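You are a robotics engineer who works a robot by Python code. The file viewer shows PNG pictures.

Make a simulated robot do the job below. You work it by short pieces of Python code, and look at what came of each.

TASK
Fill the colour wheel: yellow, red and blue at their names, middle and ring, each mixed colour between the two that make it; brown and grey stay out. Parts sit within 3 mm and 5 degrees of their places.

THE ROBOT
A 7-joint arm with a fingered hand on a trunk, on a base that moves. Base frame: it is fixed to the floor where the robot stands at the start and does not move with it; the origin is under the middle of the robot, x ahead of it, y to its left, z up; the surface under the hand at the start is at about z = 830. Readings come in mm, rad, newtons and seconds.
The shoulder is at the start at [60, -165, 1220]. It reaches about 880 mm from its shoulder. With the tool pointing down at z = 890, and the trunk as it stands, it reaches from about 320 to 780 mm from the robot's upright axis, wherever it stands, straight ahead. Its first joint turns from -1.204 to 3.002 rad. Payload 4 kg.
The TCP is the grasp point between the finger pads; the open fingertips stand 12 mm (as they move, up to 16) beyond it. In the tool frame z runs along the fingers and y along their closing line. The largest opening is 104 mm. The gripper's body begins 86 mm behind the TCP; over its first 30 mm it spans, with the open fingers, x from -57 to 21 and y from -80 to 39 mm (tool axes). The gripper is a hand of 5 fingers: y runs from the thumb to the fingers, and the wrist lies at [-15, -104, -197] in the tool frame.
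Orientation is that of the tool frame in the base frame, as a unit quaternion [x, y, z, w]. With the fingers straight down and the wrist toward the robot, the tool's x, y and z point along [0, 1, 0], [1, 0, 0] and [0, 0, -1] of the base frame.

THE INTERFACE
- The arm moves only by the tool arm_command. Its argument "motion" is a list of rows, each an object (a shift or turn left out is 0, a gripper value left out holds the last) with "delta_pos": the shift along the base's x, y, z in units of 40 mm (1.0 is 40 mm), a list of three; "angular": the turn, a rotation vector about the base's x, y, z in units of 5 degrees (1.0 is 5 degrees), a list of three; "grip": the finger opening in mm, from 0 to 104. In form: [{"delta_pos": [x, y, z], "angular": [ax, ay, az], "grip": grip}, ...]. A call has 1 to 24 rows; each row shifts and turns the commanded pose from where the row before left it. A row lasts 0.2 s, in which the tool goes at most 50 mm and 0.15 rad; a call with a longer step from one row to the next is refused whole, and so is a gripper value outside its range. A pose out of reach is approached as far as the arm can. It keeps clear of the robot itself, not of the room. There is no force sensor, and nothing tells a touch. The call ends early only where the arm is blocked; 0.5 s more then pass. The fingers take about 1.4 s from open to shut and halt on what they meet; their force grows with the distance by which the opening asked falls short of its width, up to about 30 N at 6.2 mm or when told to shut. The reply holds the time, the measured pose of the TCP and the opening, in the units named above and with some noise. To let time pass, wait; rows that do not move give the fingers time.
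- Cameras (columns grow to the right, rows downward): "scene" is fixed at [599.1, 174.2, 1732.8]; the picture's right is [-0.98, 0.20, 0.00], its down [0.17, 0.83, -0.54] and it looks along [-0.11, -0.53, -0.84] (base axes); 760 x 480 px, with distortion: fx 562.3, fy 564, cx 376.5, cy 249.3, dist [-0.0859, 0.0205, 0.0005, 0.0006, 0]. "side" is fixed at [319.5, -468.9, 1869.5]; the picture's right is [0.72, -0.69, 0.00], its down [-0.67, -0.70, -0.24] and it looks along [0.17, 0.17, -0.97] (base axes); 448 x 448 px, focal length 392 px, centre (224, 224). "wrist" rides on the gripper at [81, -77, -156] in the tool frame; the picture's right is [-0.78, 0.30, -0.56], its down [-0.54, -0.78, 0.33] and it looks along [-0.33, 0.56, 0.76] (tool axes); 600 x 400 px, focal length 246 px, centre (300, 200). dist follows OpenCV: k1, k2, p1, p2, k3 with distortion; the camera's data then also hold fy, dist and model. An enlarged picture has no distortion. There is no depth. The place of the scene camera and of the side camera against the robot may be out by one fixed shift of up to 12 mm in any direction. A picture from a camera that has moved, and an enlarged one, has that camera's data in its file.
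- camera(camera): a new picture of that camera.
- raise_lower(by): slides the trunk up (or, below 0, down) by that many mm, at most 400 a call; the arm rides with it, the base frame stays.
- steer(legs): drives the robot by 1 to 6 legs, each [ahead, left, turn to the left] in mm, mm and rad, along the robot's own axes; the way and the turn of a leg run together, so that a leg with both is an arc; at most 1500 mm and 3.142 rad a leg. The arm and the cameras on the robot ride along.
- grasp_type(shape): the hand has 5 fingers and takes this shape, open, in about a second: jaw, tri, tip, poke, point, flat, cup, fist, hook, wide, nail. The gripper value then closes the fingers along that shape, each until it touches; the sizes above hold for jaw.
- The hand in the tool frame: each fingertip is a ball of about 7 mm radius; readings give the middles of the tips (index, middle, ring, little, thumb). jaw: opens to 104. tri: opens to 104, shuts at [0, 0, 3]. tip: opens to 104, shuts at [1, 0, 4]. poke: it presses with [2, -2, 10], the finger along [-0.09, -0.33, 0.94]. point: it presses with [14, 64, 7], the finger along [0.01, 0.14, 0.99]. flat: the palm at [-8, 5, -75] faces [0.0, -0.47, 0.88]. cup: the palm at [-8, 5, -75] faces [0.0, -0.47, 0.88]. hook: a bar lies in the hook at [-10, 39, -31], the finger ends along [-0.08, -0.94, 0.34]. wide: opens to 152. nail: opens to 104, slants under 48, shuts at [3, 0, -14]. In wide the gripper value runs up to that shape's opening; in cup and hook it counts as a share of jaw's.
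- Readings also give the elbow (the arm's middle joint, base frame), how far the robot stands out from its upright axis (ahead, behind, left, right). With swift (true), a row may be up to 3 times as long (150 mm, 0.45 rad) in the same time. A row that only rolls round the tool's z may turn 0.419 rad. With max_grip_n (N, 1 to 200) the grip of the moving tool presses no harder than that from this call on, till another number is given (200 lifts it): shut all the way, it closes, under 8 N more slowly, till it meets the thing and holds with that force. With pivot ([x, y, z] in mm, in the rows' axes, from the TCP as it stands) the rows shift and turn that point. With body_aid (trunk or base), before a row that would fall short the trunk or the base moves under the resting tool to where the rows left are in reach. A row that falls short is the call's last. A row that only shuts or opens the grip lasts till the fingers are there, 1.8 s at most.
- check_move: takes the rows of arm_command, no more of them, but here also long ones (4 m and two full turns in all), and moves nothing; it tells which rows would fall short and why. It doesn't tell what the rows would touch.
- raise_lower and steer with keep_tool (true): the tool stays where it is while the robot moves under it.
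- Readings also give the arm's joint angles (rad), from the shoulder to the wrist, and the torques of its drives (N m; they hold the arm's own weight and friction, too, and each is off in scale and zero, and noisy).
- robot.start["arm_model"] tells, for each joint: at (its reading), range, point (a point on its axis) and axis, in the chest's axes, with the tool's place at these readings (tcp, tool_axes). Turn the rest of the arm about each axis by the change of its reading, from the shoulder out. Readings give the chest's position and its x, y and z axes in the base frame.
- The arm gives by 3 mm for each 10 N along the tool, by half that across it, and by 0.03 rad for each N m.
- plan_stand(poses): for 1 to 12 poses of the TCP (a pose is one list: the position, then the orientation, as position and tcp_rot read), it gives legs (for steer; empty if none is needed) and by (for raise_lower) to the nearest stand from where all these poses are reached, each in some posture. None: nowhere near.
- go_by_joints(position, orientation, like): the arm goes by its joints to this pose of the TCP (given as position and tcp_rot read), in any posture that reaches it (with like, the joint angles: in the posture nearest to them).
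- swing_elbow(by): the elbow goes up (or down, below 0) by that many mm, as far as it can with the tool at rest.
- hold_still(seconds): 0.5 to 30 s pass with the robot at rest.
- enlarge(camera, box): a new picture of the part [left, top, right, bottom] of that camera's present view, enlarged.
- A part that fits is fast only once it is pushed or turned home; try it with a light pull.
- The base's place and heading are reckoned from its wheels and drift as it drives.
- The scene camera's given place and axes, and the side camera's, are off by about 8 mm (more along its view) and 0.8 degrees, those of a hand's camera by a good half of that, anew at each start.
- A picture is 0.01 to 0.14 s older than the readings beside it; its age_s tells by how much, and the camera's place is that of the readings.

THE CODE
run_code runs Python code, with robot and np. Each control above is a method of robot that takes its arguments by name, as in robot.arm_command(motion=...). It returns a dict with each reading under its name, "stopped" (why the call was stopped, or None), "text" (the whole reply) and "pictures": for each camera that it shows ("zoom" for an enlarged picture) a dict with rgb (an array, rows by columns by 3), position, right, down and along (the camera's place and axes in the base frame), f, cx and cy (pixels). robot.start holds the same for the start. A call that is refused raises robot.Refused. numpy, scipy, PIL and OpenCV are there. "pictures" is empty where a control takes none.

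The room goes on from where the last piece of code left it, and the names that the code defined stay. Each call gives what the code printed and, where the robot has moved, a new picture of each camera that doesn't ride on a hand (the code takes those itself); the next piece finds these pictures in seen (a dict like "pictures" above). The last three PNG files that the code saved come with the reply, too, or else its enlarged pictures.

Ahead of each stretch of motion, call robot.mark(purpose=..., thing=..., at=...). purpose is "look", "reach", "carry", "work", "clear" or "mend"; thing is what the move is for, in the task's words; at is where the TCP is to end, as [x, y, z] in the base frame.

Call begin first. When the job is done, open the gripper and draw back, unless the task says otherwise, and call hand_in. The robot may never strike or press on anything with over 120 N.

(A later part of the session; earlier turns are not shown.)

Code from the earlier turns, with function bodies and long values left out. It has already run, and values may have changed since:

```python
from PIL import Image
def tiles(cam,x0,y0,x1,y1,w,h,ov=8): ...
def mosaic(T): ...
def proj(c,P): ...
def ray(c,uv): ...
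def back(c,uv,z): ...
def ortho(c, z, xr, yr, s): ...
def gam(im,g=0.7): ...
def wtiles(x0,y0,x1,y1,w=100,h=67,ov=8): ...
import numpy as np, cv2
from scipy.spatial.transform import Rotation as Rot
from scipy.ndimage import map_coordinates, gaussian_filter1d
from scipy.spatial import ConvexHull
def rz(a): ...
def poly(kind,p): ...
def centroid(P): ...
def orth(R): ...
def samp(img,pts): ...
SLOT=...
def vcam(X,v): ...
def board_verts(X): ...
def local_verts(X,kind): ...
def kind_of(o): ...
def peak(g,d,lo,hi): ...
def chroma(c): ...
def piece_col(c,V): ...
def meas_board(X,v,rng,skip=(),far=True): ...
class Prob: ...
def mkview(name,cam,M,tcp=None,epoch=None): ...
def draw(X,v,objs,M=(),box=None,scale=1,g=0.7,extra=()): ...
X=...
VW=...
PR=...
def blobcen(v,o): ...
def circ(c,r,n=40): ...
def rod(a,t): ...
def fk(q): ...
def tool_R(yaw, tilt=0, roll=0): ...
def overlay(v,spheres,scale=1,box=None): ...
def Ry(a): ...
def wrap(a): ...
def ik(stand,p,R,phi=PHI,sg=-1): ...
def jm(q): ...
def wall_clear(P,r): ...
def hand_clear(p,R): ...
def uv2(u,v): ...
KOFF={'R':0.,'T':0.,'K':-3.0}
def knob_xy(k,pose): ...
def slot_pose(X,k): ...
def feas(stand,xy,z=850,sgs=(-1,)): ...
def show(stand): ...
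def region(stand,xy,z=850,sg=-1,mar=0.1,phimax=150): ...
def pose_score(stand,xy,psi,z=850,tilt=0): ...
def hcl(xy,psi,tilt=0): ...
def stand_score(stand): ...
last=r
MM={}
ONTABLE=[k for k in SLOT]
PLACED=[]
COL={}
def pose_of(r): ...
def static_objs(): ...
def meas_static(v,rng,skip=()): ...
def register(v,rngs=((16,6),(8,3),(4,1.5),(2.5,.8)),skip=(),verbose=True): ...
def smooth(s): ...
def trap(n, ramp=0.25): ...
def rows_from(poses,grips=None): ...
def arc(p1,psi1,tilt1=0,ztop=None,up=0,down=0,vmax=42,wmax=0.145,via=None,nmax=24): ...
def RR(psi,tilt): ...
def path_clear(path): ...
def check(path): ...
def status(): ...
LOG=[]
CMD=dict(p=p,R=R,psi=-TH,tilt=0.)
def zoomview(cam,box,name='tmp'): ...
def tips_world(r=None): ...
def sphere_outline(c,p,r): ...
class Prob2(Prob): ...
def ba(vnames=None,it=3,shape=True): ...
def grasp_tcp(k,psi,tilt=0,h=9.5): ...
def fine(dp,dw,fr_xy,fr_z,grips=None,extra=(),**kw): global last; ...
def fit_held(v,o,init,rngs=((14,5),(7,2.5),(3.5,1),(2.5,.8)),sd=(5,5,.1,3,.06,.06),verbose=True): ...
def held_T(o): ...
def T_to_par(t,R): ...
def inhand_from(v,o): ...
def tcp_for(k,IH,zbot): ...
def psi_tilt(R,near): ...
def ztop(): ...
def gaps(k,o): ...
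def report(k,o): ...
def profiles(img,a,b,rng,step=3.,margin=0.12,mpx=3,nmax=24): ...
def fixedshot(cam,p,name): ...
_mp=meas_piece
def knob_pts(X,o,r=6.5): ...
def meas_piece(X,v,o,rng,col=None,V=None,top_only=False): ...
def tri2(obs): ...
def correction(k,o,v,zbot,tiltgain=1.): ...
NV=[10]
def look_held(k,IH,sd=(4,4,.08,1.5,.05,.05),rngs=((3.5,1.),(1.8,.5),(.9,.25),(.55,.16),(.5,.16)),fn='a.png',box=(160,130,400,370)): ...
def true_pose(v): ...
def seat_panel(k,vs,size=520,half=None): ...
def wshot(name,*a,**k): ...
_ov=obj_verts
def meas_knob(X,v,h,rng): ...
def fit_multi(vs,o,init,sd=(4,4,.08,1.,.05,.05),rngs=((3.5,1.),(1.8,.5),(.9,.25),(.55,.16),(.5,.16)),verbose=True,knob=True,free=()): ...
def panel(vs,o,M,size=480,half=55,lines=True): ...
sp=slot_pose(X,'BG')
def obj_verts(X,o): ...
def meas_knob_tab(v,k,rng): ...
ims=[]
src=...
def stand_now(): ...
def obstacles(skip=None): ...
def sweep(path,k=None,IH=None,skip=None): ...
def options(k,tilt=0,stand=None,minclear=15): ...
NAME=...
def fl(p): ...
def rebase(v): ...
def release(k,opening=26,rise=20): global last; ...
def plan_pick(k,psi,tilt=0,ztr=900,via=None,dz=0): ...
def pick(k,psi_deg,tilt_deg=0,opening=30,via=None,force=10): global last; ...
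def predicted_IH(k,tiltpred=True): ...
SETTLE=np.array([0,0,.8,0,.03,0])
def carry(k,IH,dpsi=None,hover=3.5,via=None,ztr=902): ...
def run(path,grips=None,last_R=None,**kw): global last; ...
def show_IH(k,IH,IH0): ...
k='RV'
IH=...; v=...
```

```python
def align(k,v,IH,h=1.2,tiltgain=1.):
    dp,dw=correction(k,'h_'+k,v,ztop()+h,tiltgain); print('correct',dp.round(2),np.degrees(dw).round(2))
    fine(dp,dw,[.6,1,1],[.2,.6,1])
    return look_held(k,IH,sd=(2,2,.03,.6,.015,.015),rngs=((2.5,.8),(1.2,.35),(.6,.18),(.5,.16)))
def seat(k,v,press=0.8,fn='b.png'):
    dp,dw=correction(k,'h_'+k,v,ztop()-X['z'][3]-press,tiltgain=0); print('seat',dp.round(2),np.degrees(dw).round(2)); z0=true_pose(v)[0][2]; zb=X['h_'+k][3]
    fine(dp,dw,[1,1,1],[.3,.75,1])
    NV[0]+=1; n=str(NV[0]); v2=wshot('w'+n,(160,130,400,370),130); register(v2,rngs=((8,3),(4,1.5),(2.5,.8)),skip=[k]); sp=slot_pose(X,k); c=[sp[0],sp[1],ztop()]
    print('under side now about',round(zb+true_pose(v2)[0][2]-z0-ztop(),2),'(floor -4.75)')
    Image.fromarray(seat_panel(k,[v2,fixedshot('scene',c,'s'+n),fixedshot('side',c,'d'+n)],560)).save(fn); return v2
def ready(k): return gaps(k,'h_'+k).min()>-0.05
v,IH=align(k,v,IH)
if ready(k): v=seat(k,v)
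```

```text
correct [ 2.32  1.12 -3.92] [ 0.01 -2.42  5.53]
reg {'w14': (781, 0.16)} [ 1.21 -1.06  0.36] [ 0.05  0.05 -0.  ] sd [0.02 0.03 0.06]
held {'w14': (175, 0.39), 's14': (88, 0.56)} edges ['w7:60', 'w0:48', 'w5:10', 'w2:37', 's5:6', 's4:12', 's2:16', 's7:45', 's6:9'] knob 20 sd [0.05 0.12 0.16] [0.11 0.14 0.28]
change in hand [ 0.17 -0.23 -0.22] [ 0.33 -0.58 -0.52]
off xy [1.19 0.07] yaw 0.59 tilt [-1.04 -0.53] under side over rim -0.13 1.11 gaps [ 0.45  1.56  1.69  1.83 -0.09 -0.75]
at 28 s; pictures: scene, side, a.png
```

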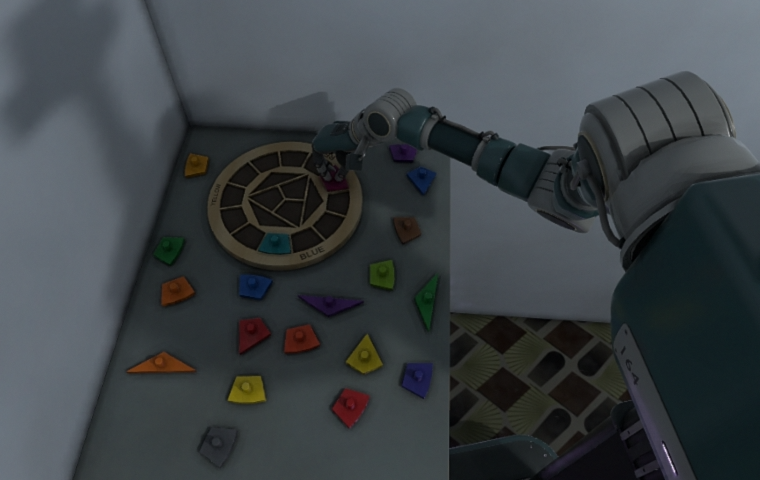

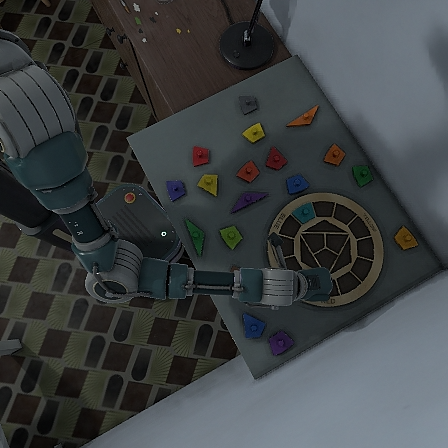

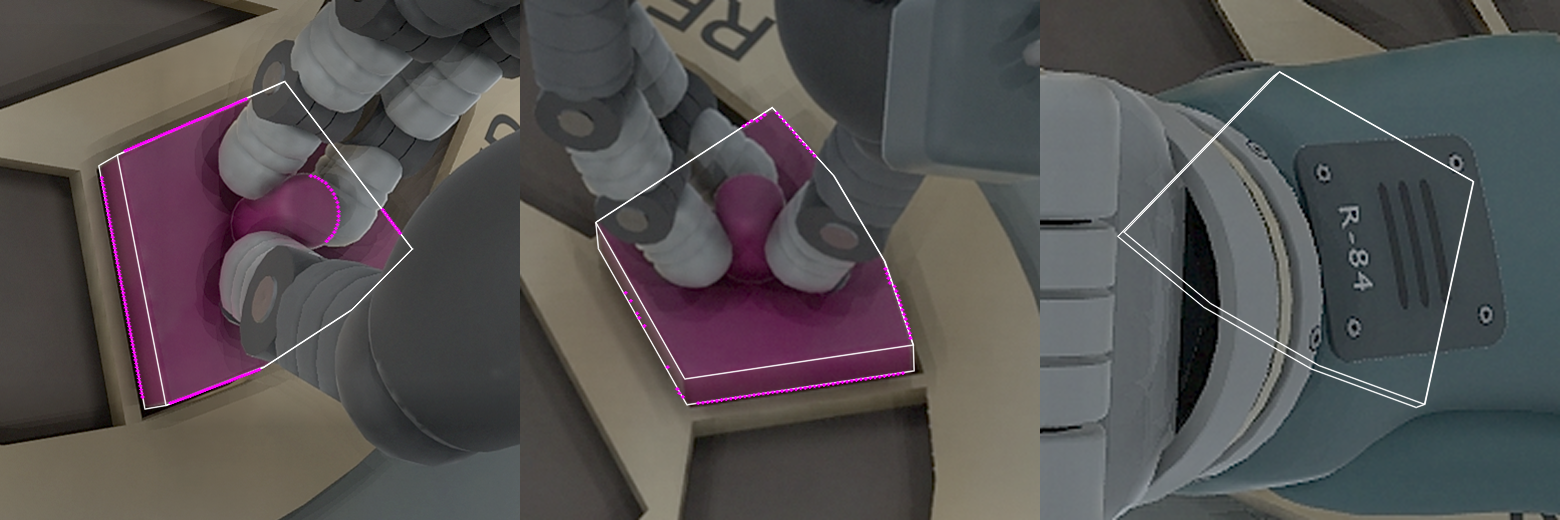

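```python
print('true-cmd',true_pose(v)[0]-CMD['p'])
def align(k,v,IH,h=1.2,tiltgain=1.,fr=([.6,1,1],[.2,.6,1])):
    dp,dw=correction(k,'h_'+k,v,ztop()+h,tiltgain); print('correct',dp.round(2),np.degrees(dw).round(2))
    fine(dp,dw,*fr)
    v,IH=look_held(k,IH,sd=(2,2,.03,.6,.015,.015),rngs=((2.5,.8),(1.2,.35),(.6,.18),(.5,.16))); print('   true-cmd',(true_pose(v)[0]-CMD['p']).round(2)); return v,IH
v,IH=align(k,v,IH,h=.7,tiltgain=0,fr=([1],[1]))
if ready(k): v=seat(k,v); print('true-cmd',true_pose(v)[0]-CMD['p'])
```

```text
true-cmd [-0.279 -1.031  0.562]
correct [-1.18 -0.07  0.14] [ 0.01 -0.01 -0.59]
reg {'w15': (767, 0.19)} [ 0.92 -1.1   0.33] [-0.09 -0.02  0.12] sd [0.02 0.03 0.06]
held {'w15': (175, 0.44), 's15': (83, 0.18)} edges ['w7:60', 'w0:48', 'w5:10', 'w2:37', 's5:6', 's4:11', 's2:16', 's7:45', 's6:5'] knob 20 sd [0.05 0.12 0.17] [0.11 0.14 0.28]
change in hand [ 0.07 -0.3  -0.42] [ 0.1  -0.04 -0.16]
off xy [-0.21  0.03] yaw -0.07 tilt [-0.91 -0.69] under side over rim -0.33 0.91 gaps [0.65 0.45 0.43 0.43 0.81 0.8 ]
   true-cmd [-0.56 -0.77  0.65]
seat [ 0.21 -0.03 -5.91] [-0.    0.    0.07]
reg {'w16': (749, 0.16)} [ 0.58 -0.94  0.33] [-0.02  0.06 -0.04] sd [0.02 0.03 0.06]
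under side now about -4.63 (floor -4.75)
true-cmd [-1.206 -1.116  1.573]
at 29 s; pictures: scene, side, a.png, b.png
```

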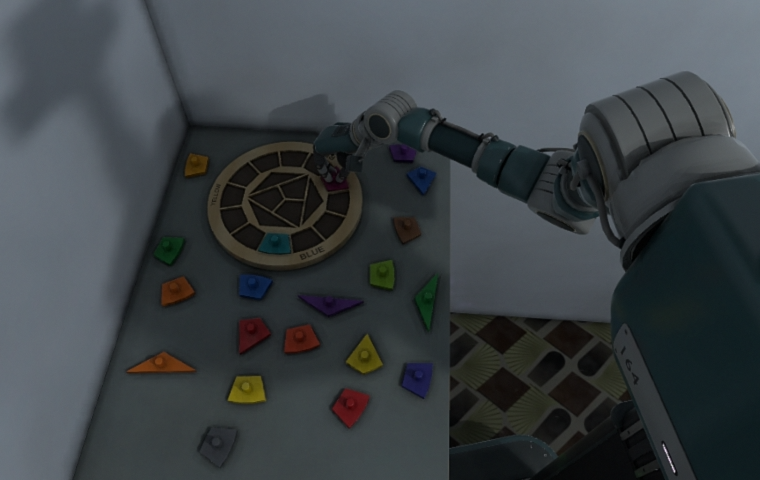

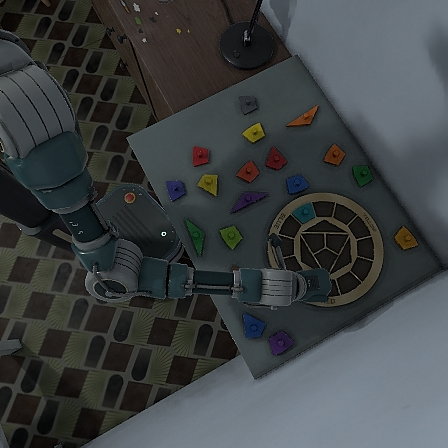

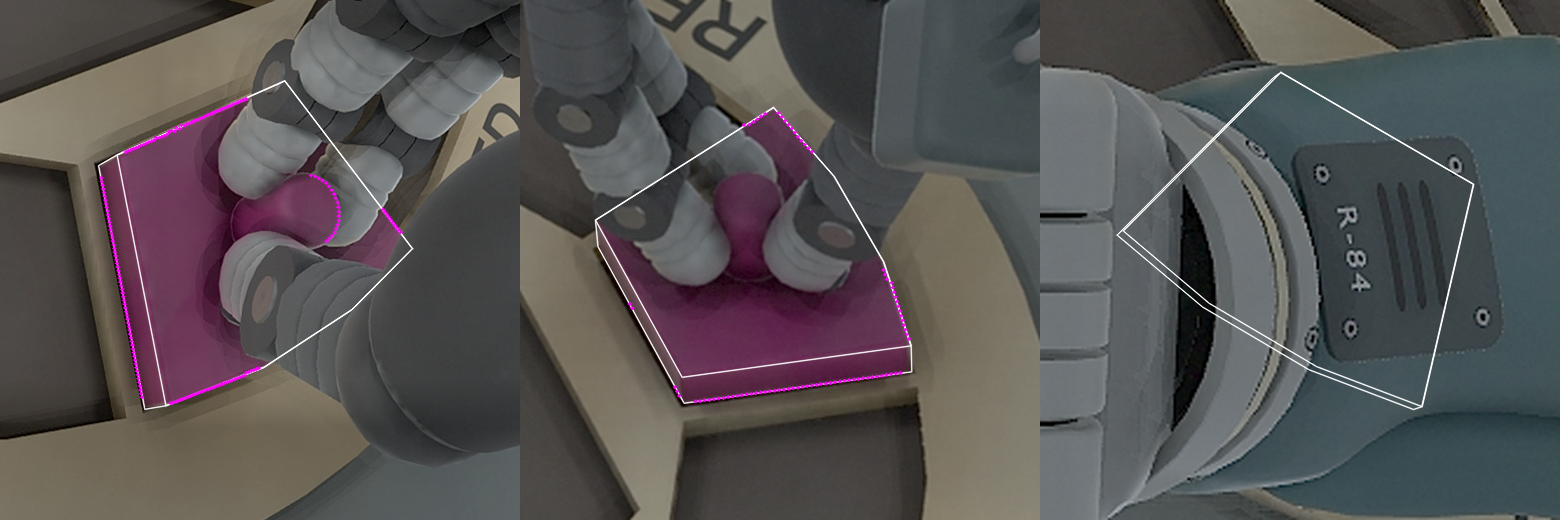

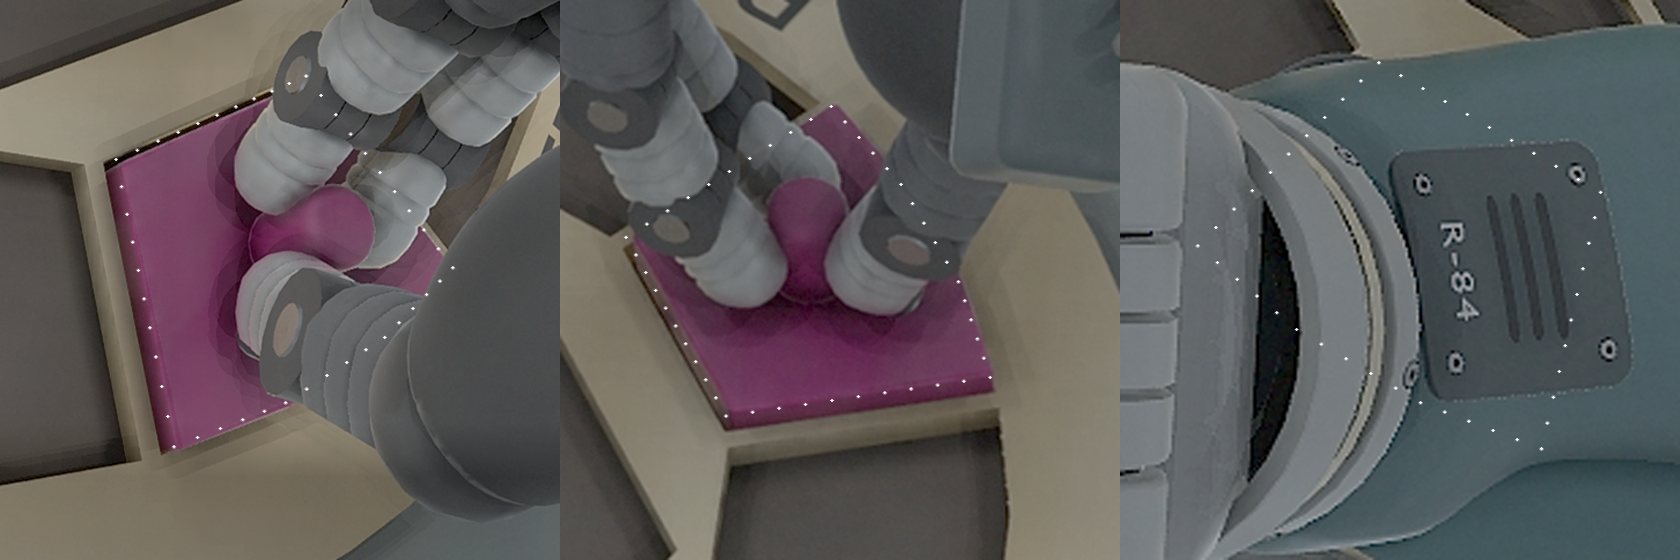

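```python
src=r'''
def register(v,rngs=((16,6),(8,3),(4,1.5),(2.5,.8)),skip=(),verbose=True):
    key='v_'+v['name']
    for rng,k in rngs:
        M=meas_static(v,rng,skip)
        P=Prob(X,{v['name']:v},M,[key],{key:(np.zeros(6),[1.2,1.2,1.,.002,.002,.002])}).solve(3,k)
    MM[v['name']]=M
    if verbose: print('reg',P.stats(),X[key][:3].round(2),np.degrees(X[key][3:]).round(2),'sd',P.sd[key][:3].round(2))
    return P
def meas_static(v,rng,skip=()):
    M=meas_board(X,v,min(rng,8),skip=list(PLACED)+list(skip))
    for o in static_objs():
        if o[2:] not in skip: M+=meas_piece(X,v,o,rng)
    return M
def cost_of(P): return sum((1/(1+(r/.7)**2)).sum() for r in P.r.values())
def fit_best(vs,o,init,sd,rngs,yaws=(0,-5,5)):
    best=None
    for dy in yaws:
        i2=np.array(init,float); i2[2]+=np.radians(dy)
        M,P=fit_multi(vs,o,i2,sd=sd,rngs=rngs,verbose=False); c=cost_of(P)
        if best is None or c>best[0]+2: best=(c,X[o].copy(),M,P)
    X[o]=best[1]; M,P=best[2:]
    print('held',P.stats(),'edges',[m[0][0]+str(int(m[2]))+':'+str(len(m[4])) for m in M if m[1]==o],'knob',sum(m[1]!=o for m in M),'sd',P.sd[o][[0,1,3]].round(2),np.degrees(P.sd[o][[2,4,5]]).round(2))
    return M,P
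def look_grasp(k,fn=None):
    NV[0]+=1; n=str(NV[0]); o='h_'+k; q=X['p_'+k]
    v=wshot('w'+n,(60,70,440,400),200); register(v,rngs=((8,3),(4,1.5),(2.5,.8)),skip=[k])
    init=np.array([q[0],q[1],q[2],X['z'][0],0,0])
    M,P=fit_best([v],o,init,(3,3,.15,.3,.005,.005),((3.5,1.),(1.8,.5),(.9,.25),(.6,.18)))
    print('moved at closing',(X[o]-init)[[0,1,3]].round(2),np.degrees((X[o]-init)[[2,4,5]]).round(2),'true-cmd',(true_pose(v)[0]-CMD['p']).round(2))
    if fn: Image.fromarray(panel([v],o,M,520,66)).save(fn)
    return v,inhand_from(v,o)
def look_held(k,IH,sd=(3,3,.08,1.,.03,.03),rngs=((3.5,1.),(1.8,.5),(.9,.25),(.55,.16),(.5,.16)),fn='a.png',yaws=(0,)):
    NV[0]+=1; n=str(NV[0]); o='h_'+k
    v=wshot('w'+n,(130,100,410,380),150); register(v,rngs=((10,4),(6,2),(3,1),(2.5,.8)),skip=[k])
    p,R=true_pose(v); init=T_to_par(p+R@IH[0],R@IH[1])
    vs=fixedshot('scene',init[[0,1,3]],'s'+n); vd=fixedshot('side',init[[0,1,3]],'d'+n)
    M,P=fit_best([v,vs,vd],o,init,sd,rngs,yaws); d=X[o]-init; d[2]=wrap(d[2])
    print('change in hand',d[[0,1,3]].round(2),np.degrees(d[[2,4,5]]).round(2)); report(k,o)
    if fn: Image.fromarray(panel([v,vs,vd],o,M,520,48 if SLOT[k][0]=='R' else 66)).save(fn)
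    OFFS.append(p-CMD['p'])
    return v,inhand_from(v,o)
OFFS=[]
def recentre():
    if OFFS: CMD['p']=CMD['p']+.7*np.mean(OFFS,0); OFFS.clear()
def add_seated(k):
    X['s_'+k]=slot_pose(X,k); PR['s_'+k]=(X['s_'+k].copy(),[.6,.6,.012])
def fetch(k,psi,tilt=0,dpsi=None,opening=30,via=None,via2=None):
    global v,IH
    if not pick(k,psi,tilt,opening,via): return False
    v,IH0=look_grasp(k,'c.png'); IH0=(IH0[0]+[0,0,.5],IH0[1])
    if not carry(k,IH0,dpsi,via=via2): IH=IH0; return False
    v,IH=look_held(k,IH0,yaws=(0,-3,3)); show_IH(k,IH,IH0); print('   true-cmd',OFFS[-1].round(2)); return True
def prune():
    keep=set(['w0','w1','w2','w3','w4','scene0','side0'])|set(sorted([n for n in VW if n[1:].isdigit()],key=lambda n:int(n[1:]))[-18:])
    for n in VW:
        if n not in keep and VW[n]['rgb'] is not None: VW[n]['rgb']=None
'''
open('lib16.py','w').write(src); exec(src)
P=ba(it=3); print(P.stats())
for f in('cam_wrist','z','board','v_w4','v_w11','v_w13','v_w14'): print(f,X[f])
CMD['p']=CMD['p']+np.array([-.6,-.8,.6])
release('RV'); add_seated('BG'); add_seated('RV')
k='Y'; fetch(k,60)
```

```text
{'scene0': (5283, 0.21), 'side0': (3185, 0.18), 'w0': (3817, 0.23), 'w1': (2464, 0.21), 'w2': (1046, 0.24), 'w3': (789, 0.23), 'w4': (916, 0.12), 'w11': (787, 0.13), 'w12': (790, 0.13), 'w13': (731, 0.1), 'w14': (781, 0.1), 'w15': (767, 0.1), 'w16': (749, 0.1), 'tips': (10, 0.28)}
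cam_wrist [ 0.523 -2.488 -8.201 -0.005  0.004 -0.001  0.   ]
z [829.803   7.678  18.203   4.727]
board [ 643.99  -511.193   -0.258]
v_w4 [-1.089  0.691 -0.061 -0.    -0.     0.001]
v_w11 [ 1.264  0.152  0.417 -0.001 -0.001  0.   ]
v_w13 [-0.671  0.052 -0.476  0.    -0.    -0.001]
v_w14 [ 0.478 -0.406  0.238  0.001  0.    -0.   ]
reach 13 every row is in reach {'knobs': np.float64(12.0), 'piece_wall': 1000, 'low': 1000, 'hand_wall': 88}
t 35.5 pos [ 744.7 -142.5  851.3] err [0.04 1.63 0.52] rot err deg [0.34 0.23 0.02] w 2.6 tips [[8.9, 8.1, 4.6], [-9.0, 9.6, 4.5], [-0.7, -9.1, 2.9]]
   q [0.086, 0.431, -0.07, 1.436, 0.939, -1.072, -0.92] elbow [362.9, -218.9, 1090.8] elbow wall 337 chest z 1396.0
reg {'w17': (243, 0.31)} [-0.08 -0.62 -0.15] [ 0.02 -0.02 -0.01] sd [0.03 0.07 0.15]
held {'w17': (41, 0.17)} edges ['w11:3', 'w1:5', 'w0:22'] knob 11 sd [0.21 0.12 0.28] [0.39 0.28 0.23]
moved at closing [1.69 1.44 0.01] [ 0.04 -0.07 -0.23] true-cmd [0.57 0.92 0.38]
carry 16 every row is in reach {'knobs': np.float64(25.0), 'piece_wall': 125, 'low': 870, 'hand_wall': 99}
t 39.2 pos [ 745.6 -536.   874.1] err [0.19 0.37 0.74] rot err deg [0.31 0.02 0.01] w 2.1 tips [[8.9, 8.1, 4.6], [-7.8, 9.9, 4.5], [1.2, -8.8, 3.3]]
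   q [0.326, 0.525, 0.499, 0.908, 0.124, -0.834, 0.26] elbow [426.9, -255.2, 1127.7] elbow wall 318 chest z 1395.0
reg {'w18': (868, 0.15)} [ 0.84 -1.41  0.54] [ 0.2  -0.08  0.13] sd [0.02 0.02 0.03]
held {'w18': (160, 0.15), 's18': (113, 0.15), 'd18': (36, 0.17)} edges ['w11:60', 'w4:31', 'w3:16', 'w1:6', 'w0:31', 's6:34', 's11:46', 's4:15', 's3:9', 's1:9', 'd6:23', 'd7:13'] knob 16 sd [0.05 0.09 0.12] [0.15 0.22 0.28]
change in hand [1.19 0.46 0.67] [-0.68  0.71 -1.78]
off xy [1.93 0.73] yaw -0.59 tilt [ 1.18 -1.79] under side over rim 3.5 5.93 gaps [ 2.05 -0.7  -1.14 -1.47 -0.21  2.12]
   knob in tool [0.54 2.64 4.  ] turn from predicted [-0.57  1.83  0.67] normal [-0.023 -0.01  -1.   ]
   true-cmd [0.73 0.09 0.48]
at 39 s; pictures: scene, side, c.png, a.png
```

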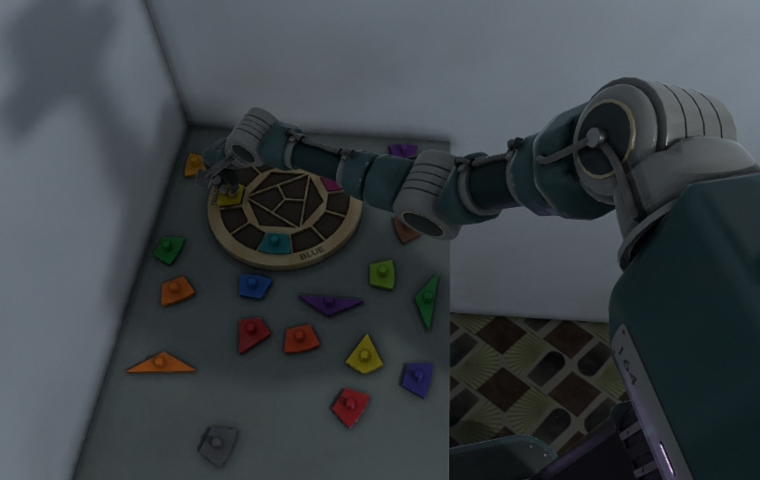

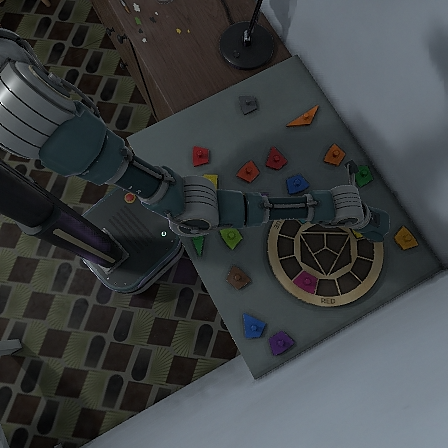

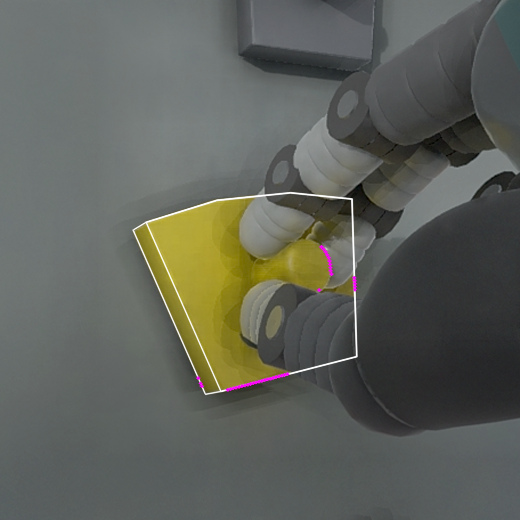

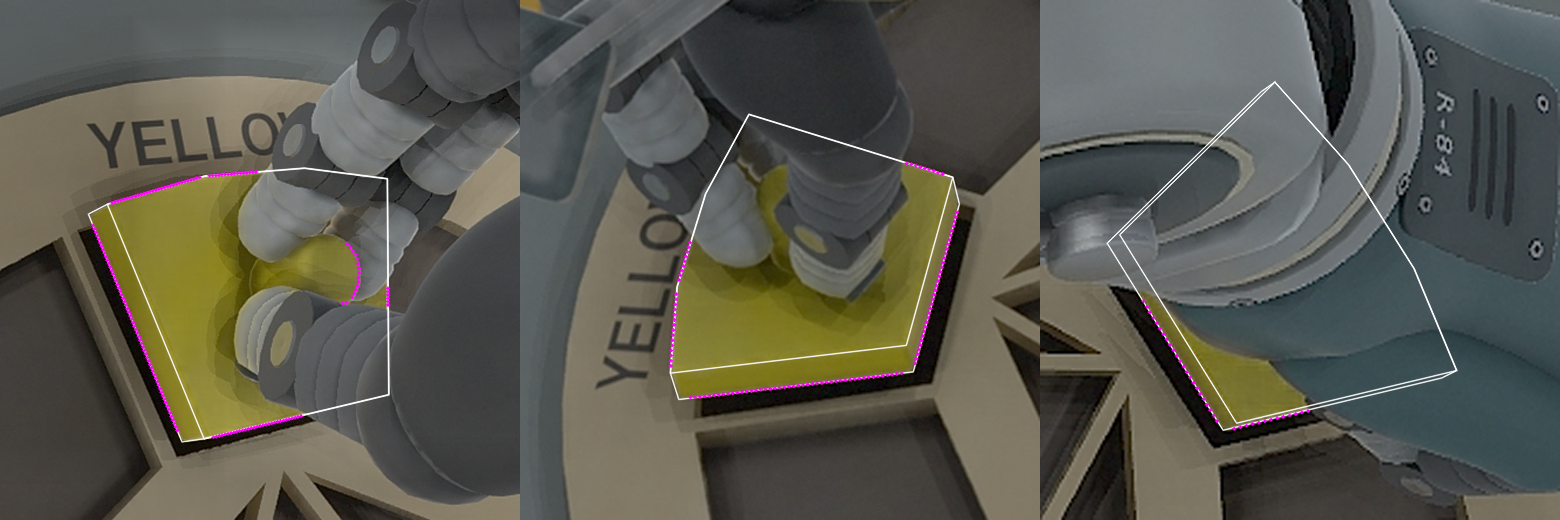

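```python
src=r'''
GREY=[True]
def meas_piece(X,v,o,rng,col=None,V=None,top_only=False):
    M=_mp(X,v,o,rng,col,V,top_only)
    if not M: return M
    c=vcam(X,v); ku=proj(c,knob_pts(X,o,7.3)); hl=ConvexHull(ku).equations; uv=proj(c,obj_verts(X,o)); out=[]
    for (vn,oo,i,j,pts) in M:
        ok=(pts@hl[:,:2].T+hl[:,2]).max(1)>rng*.7
        if o[0] in 'hs' and GREY[0]:
            t=uv[j]-uv[i]; t/=np.linalg.norm(t); nn=np.array([t[1],-t[0]]); nn*=np.sign(nn@(uv[i]-uv.mean(0)))
            co=sum(samp(c['rgb'],(pts+nn*d+t*e)[None])[0].astype(float) for d in(3,4.5) for e in(-1,1))/4
            m=co.mean(1); grey=(m>14)&(np.ptp(co,axis=1)<.28*m)&(co[:,0]-co[:,2]<.04*m)
            ok&=~grey
        if ok.sum()>=3: out.append((vn,oo,i,j,pts[ok]))
    return out
_lg=look_grasp
def look_grasp(k,fn=None):
    GREY[0]=False
    try: return _lg(k,fn)
    finally: GREY[0]=True
def align(k,v,IH,h=1.2,tiltgain=1.,fr=([.6,1,1],[.2,.6,1])):
    dp,dw=correction(k,'h_'+k,v,ztop()+h,tiltgain); print('correct',dp.round(2),np.degrees(dw).round(2))
    fine(dp,dw,*fr)
    v,IH=look_held(k,IH,sd=(2,2,.03,.6,.015,.015),rngs=((2.5,.8),(1.2,.35),(.6,.18),(.5,.16))); print('   true-cmd',OFFS[-1].round(2)); return v,IH
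def seat(k,v,press=0.8,fn='b.png'):
    dp,dw=correction(k,'h_'+k,v,ztop()-X['z'][3]-press,tiltgain=0); print('seat',dp.round(2),np.degrees(dw).round(2)); z0=true_pose(v)[0][2]; zb=X['h_'+k][3]
    fine(dp,dw,[1,1,1],[.2,.7,1])
    NV[0]+=1; n=str(NV[0]); v2=wshot('w'+n,(130,100,410,380),150); register(v2,rngs=((8,3),(4,1.5),(2.5,.8)),skip=[k]); sp=slot_pose(X,k); c=[sp[0],sp[1],ztop()]
    print('under side now about',round(zb+true_pose(v2)[0][2]-z0-ztop(),2),'(floor -4.75)')
    Image.fromarray(seat_panel(k,[v2,fixedshot('scene',c,'s'+n),fixedshot('side',c,'d'+n)],560)).save(fn); return v2
def ready(k): return gaps(k,'h_'+k).min()>-0.15
def finish(k,first=True,n=3):
    global v,IH
    for i in range(n):
        if i==0 and first: v,IH=align(k,v,IH,h=1.1)
        else: v,IH=align(k,v,IH,h=.8,tiltgain=0,fr=([1],[1]))
        if ready(k): v=seat(k,v); return True
    return False
def done(k):
    recentre(); release(k); add_seated(k); prune()
'''
open('lib17.py','w').write(src); exec(src)
finish(k)
```

```text
correct [-1.28 -0.32 -3.49] [-1.19  1.79  0.59]
reg {'w19': (917, 0.14)} [-0.21 -0.11 -0.44] [-0.02  0.03 -0.02] sd [0.02 0.02 0.03]
held {'w19': (163, 0.18), 's19': (113, 0.21), 'd19': (43, 0.24)} edges ['w11:60', 'w4:31', 'w3:17', 'w1:7', 'w0:31', 's6:34', 's11:46', 's4:16', 's3:8', 's1:9', 'd6:30', 'd7:13'] knob 17 sd [0.05 0.08 0.11] [0.15 0.21 0.27]
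change in hand [0.01 0.06 0.07] [0.02 0.06 0.04]
off xy [-0.52 -0.13] yaw -0.11 tilt [-0.05 -0.32] under side over rim 0.76 1.02 gaps [0.28 1.1  1.1  1.11 0.79 0.12]
   true-cmd [ 0.06 -0.06  0.2 ]
seat [ 0.52  0.13 -6.43] [-0.    0.    0.11]
reg {'w20': (852, 0.14)} [-0.7   0.28 -0.96] [0.02 0.15 0.1 ] sd [0.02 0.02 0.03]
under side now about -4.21 (floor -4.75)
at 42 s; pictures: scene, side, a.png, b.png
```

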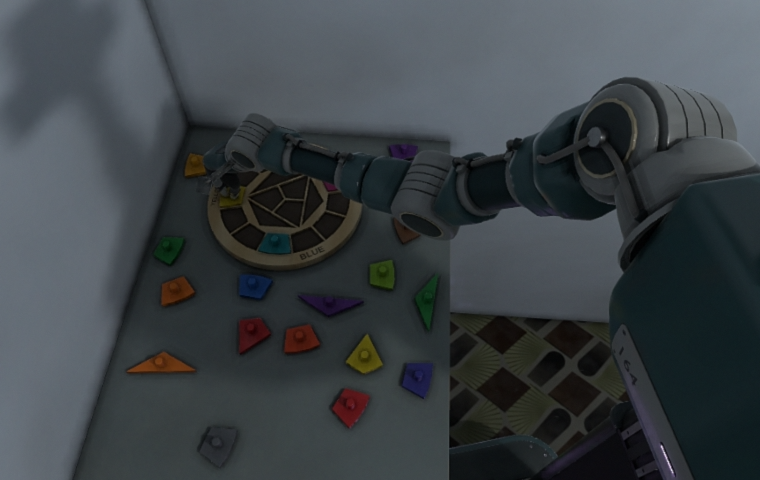

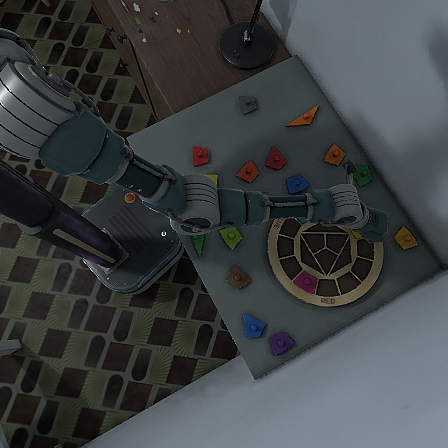

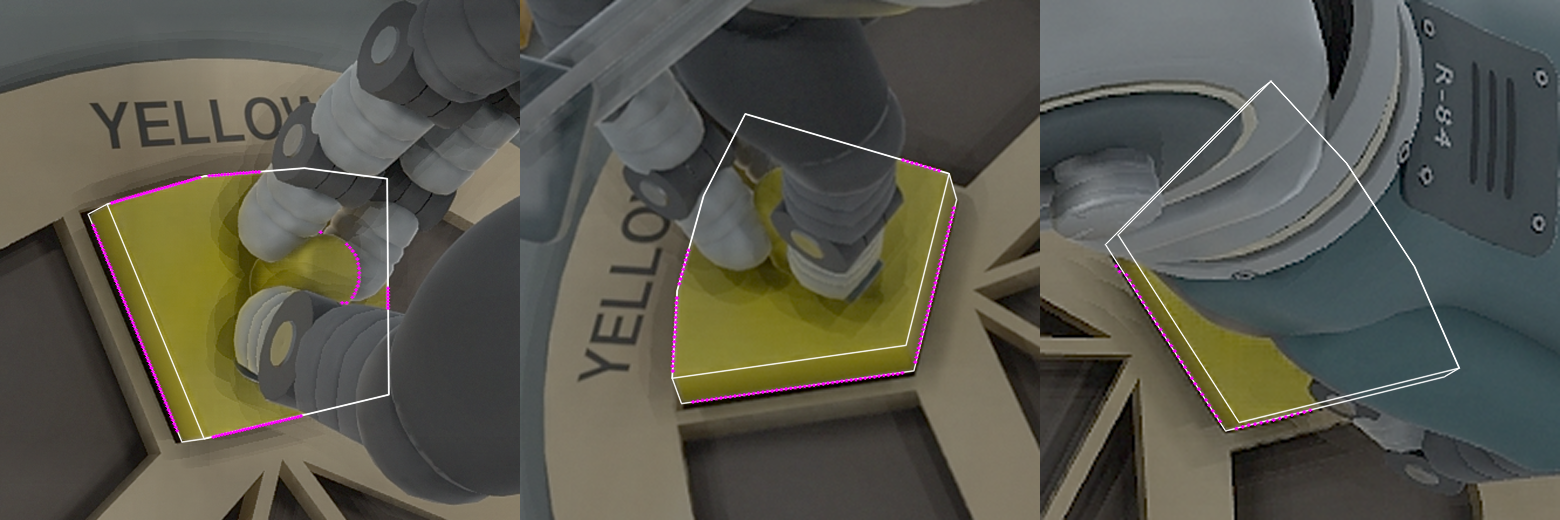

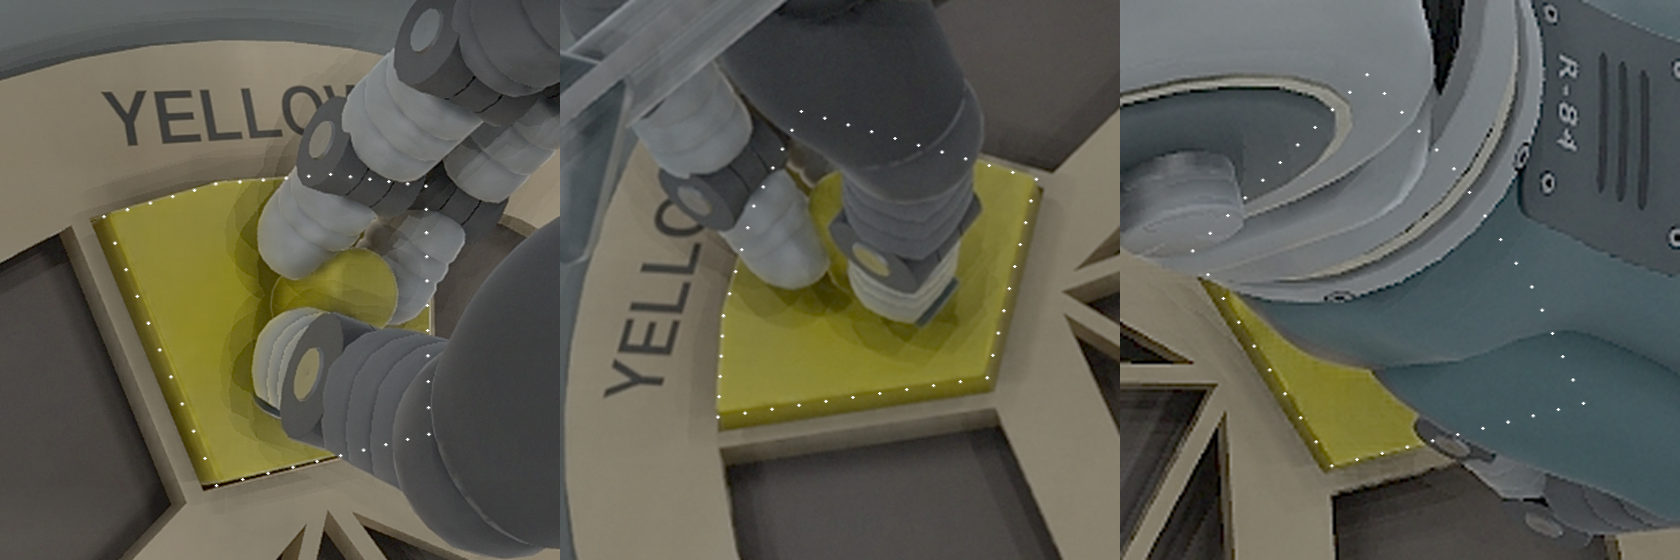

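```python
src=r'''
def align(k,v,IH,h=1.2,tiltgain=1.,fr=([.6,1,1],[.2,.6,1]),relax=0.):
    dp,dw=correction(k,'h_'+k,v,ztop()+h,tiltgain); dp=dp+relax*np.clip(true_pose(v)[0]-CMD['p'],-1.2,1.2); print('correct',dp.round(2),np.degrees(dw).round(2))
    fine(dp,dw,*fr)
    v,IH=look_held(k,IH,sd=(2,2,.03,.6,.015,.015),rngs=((2.5,.8),(1.2,.35),(.6,.18),(.5,.16))); print('   true-cmd',OFFS[-1].round(2)); return v,IH
def finish(k,first=True,n=3):
    global v,IH
    for i in range(n):
        if i==0 and first: v,IH=align(k,v,IH,h=1.1,relax=.5)
        else: v,IH=align(k,v,IH,h=.8,tiltgain=0,fr=([1],[1]))
        if ready(k): v=seat(k,v,press=1.2); return True
    return False
'''
open('lib18.py','w').write(src); exec(src)
OFFS[:]=OFFS[1:]
done('Y'); k='Yk'; fetch(k,-55)
```

```text
reach 13 every row is in reach {'knobs': np.float64(11.2), 'piece_wall': 1000, 'low': 1000, 'hand_wall': 99}
t 50.1 pos [ 547.1 -160.6  851.6] err [0.43 0.46 0.82] rot err deg [ 0.26 -0.19  0.22] w 3.5 tips [[9.6, 8.7, 4.2], [-9.0, 5.7, 3.8], [0.0, -12.4, 3.0]]
   q [-0.454, 0.195, -0.178, 2.004, -0.548, -1.464, 1.518] elbow [187.8, -139.8, 1086.1] elbow wall 367 chest z 1394.6
reg {'w21': (1159, 0.32)} [-1.01  0.26 -0.27] [ 0.01 -0.01  0.06] sd [0.03 0.03 0.04]
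held {'w21': (122, 0.12)} edges ['w5:44', 'w4:46', 'w3:23', 'w2:9'] knob 0 sd [0.09 0.13 0.21] [0.22 0.27 0.26]
moved at closing [ 0.88  2.67 -0.09] [-2.07 -0.04 -0.02] true-cmd [-0.05  0.88  0.38]
carry 16 every row is in reach {'knobs': np.float64(12.9), 'piece_wall': 173, 'low': 869, 'hand_wall': 65}
t 55.7 pos [ 672.8 -519.9  874.5] err [-0.52  0.5   1.05] rot err deg [0.03 0.06 0.01] w 2.2 tips [[7.6, 8.3, 4.3], [-8.8, 4.7, 4.0], [-1.6, -12.1, 3.4]]
   q [0.274, 0.977, -0.243, 0.565, 1.894, -0.988, -1.522] elbow [387.9, -356.7, 1213.8] elbow wall 210 chest z 1396.6
reg {'w22': (1263, 0.16)} [ 0.3  -0.32 -1.46] [-0.05 -0.01  0.11] sd [0.01 0.02 0.02]
held {'w22': (160, 0.13), 's22': (133, 0.23), 'd22': (43, 0.22)} edges ['w4:60', 'w3:24', 'w2:6', 'w5:59', 's2:17', 's1:20', 's4:36', 's7:60', 'd4:27', 'd3:16'] knob 11 sd [0.07 0.06 0.1 ] [0.19 0.24 0.31]
change in hand [-0.92 -0.43 -0.55] [ 1.91 -1.24  2.73]
off xy [-0.69  0.12] yaw 2.0 tilt [-1.24  2.68] under side over rim 1.83 5.01 gaps [-0.44  0.08 -0.15 -0.64]
   knob in tool [ 1.7  -0.17  5.2 ] turn from predicted [ 3.01 -0.04 -1.9 ] normal [ 0.004  0.048 -0.999]
   true-cmd [0.21 0.55 0.59]
at 56 s; pictures: scene, side, c.png, a.png
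```

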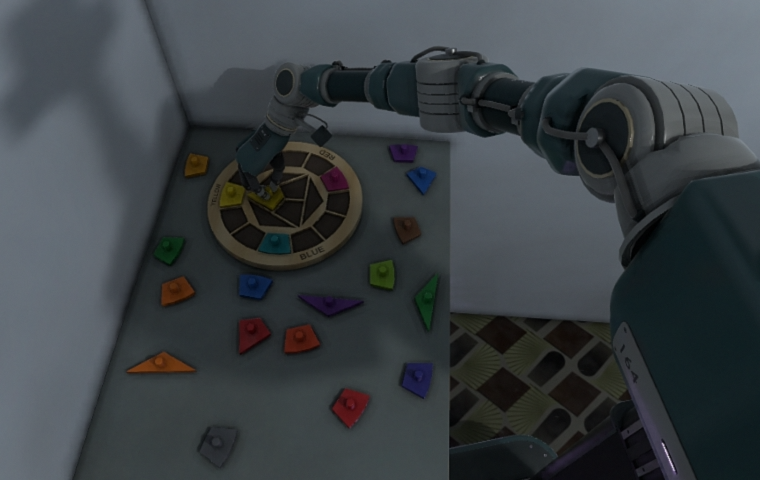

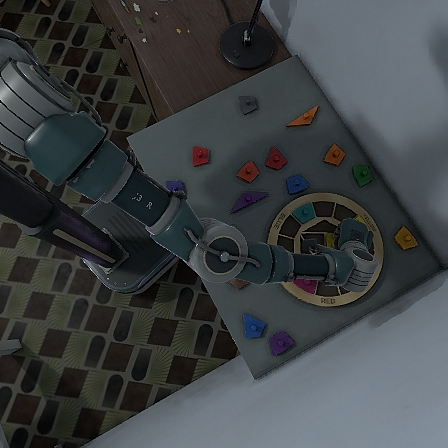

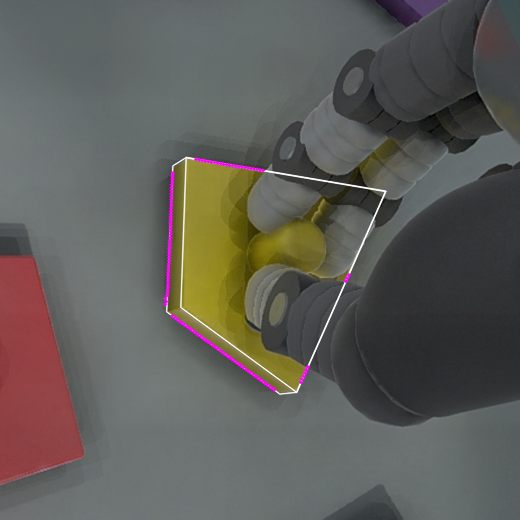

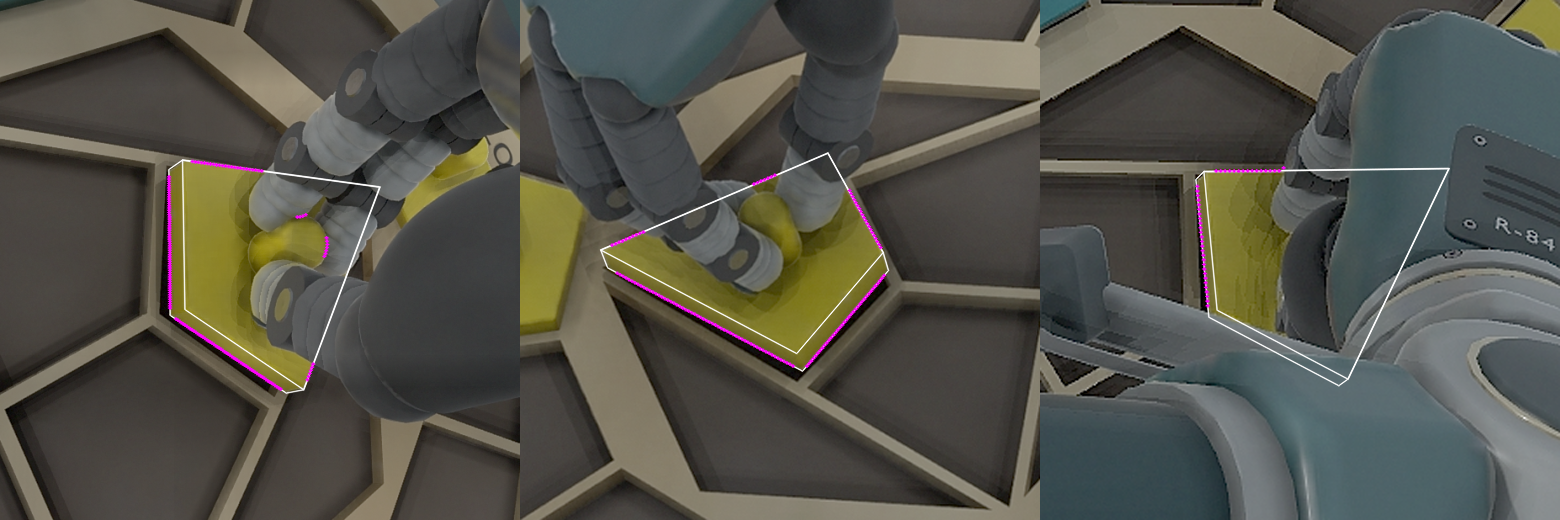

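```python
finish(k)
```

```text
correct [-0.28 -0.25 -2.24] [ 1.2 -2.7 -2. ]
reg {'w23': (1327, 0.16)} [-0.82  0.63 -0.5 ] [ 0.07 -0.11 -0.05] sd [0.01 0.02 0.02]
held {'w23': (162, 0.16), 's23': (115, 0.15), 'd23': (59, 0.15)} edges ['w4:60', 'w3:24', 'w2:5', 'w5:59', 's2:17', 's1:19', 's4:36', 's7:43', 'd4:28', 'd3:15', 'd5:16'] knob 14 sd [0.07 0.05 0.09] [0.17 0.22 0.28]
change in hand [ 0.18 -0.15  0.11] [ 0.37 -0.44 -0.21]
off xy [1.2  0.22] yaw 0.56 tilt [-0.12 -0.02] under side over rim 1.55 1.66 gaps [ 1.74  0.32 -0.7   1.14]
   true-cmd [1.19 0.51 0.7 ]
correct [-1.2  -0.2  -0.82] [ 0.   -0.   -0.56]
reg {'w24': (1309, 0.14)} [-0.24 -0.22 -0.09] [-0.06 -0.    0.01] sd [0.01 0.02 0.02]
held {'w24': (162, 0.18), 's24': (132, 0.18), 'd24': (58, 0.21)} edges ['w4:60', 'w3:24', 'w2:5', 'w5:59', 's2:17', 's1:19', 's4:36', 's7:60', 'd4:28', 'd3:15', 'd5:15'] knob 14 sd [0.07 0.06 0.09] [0.18 0.23 0.28]
change in hand [ 0.01 -0.03  0.01] [-0.07 -0.08 -0.05]
off xy [ 0.08 -0.24] yaw 0.03 tilt [-0.1   0.02] under side over rim 0.33 0.45 gaps [0.68 0.41 0.75 0.87]
   true-cmd [1.3  0.26 0.29]
seat [-0.08  0.24 -6.32] [-0.   -0.   -0.03]
reg {'w25': (1249, 0.15)} [-0.05  0.52  0.44] [-0.02 -0.02  0.04] sd [0.01 0.02 0.02]
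under side now about -4.6 (floor -4.75)
at 58 s; pictures: scene, side, a.png, b.png
```

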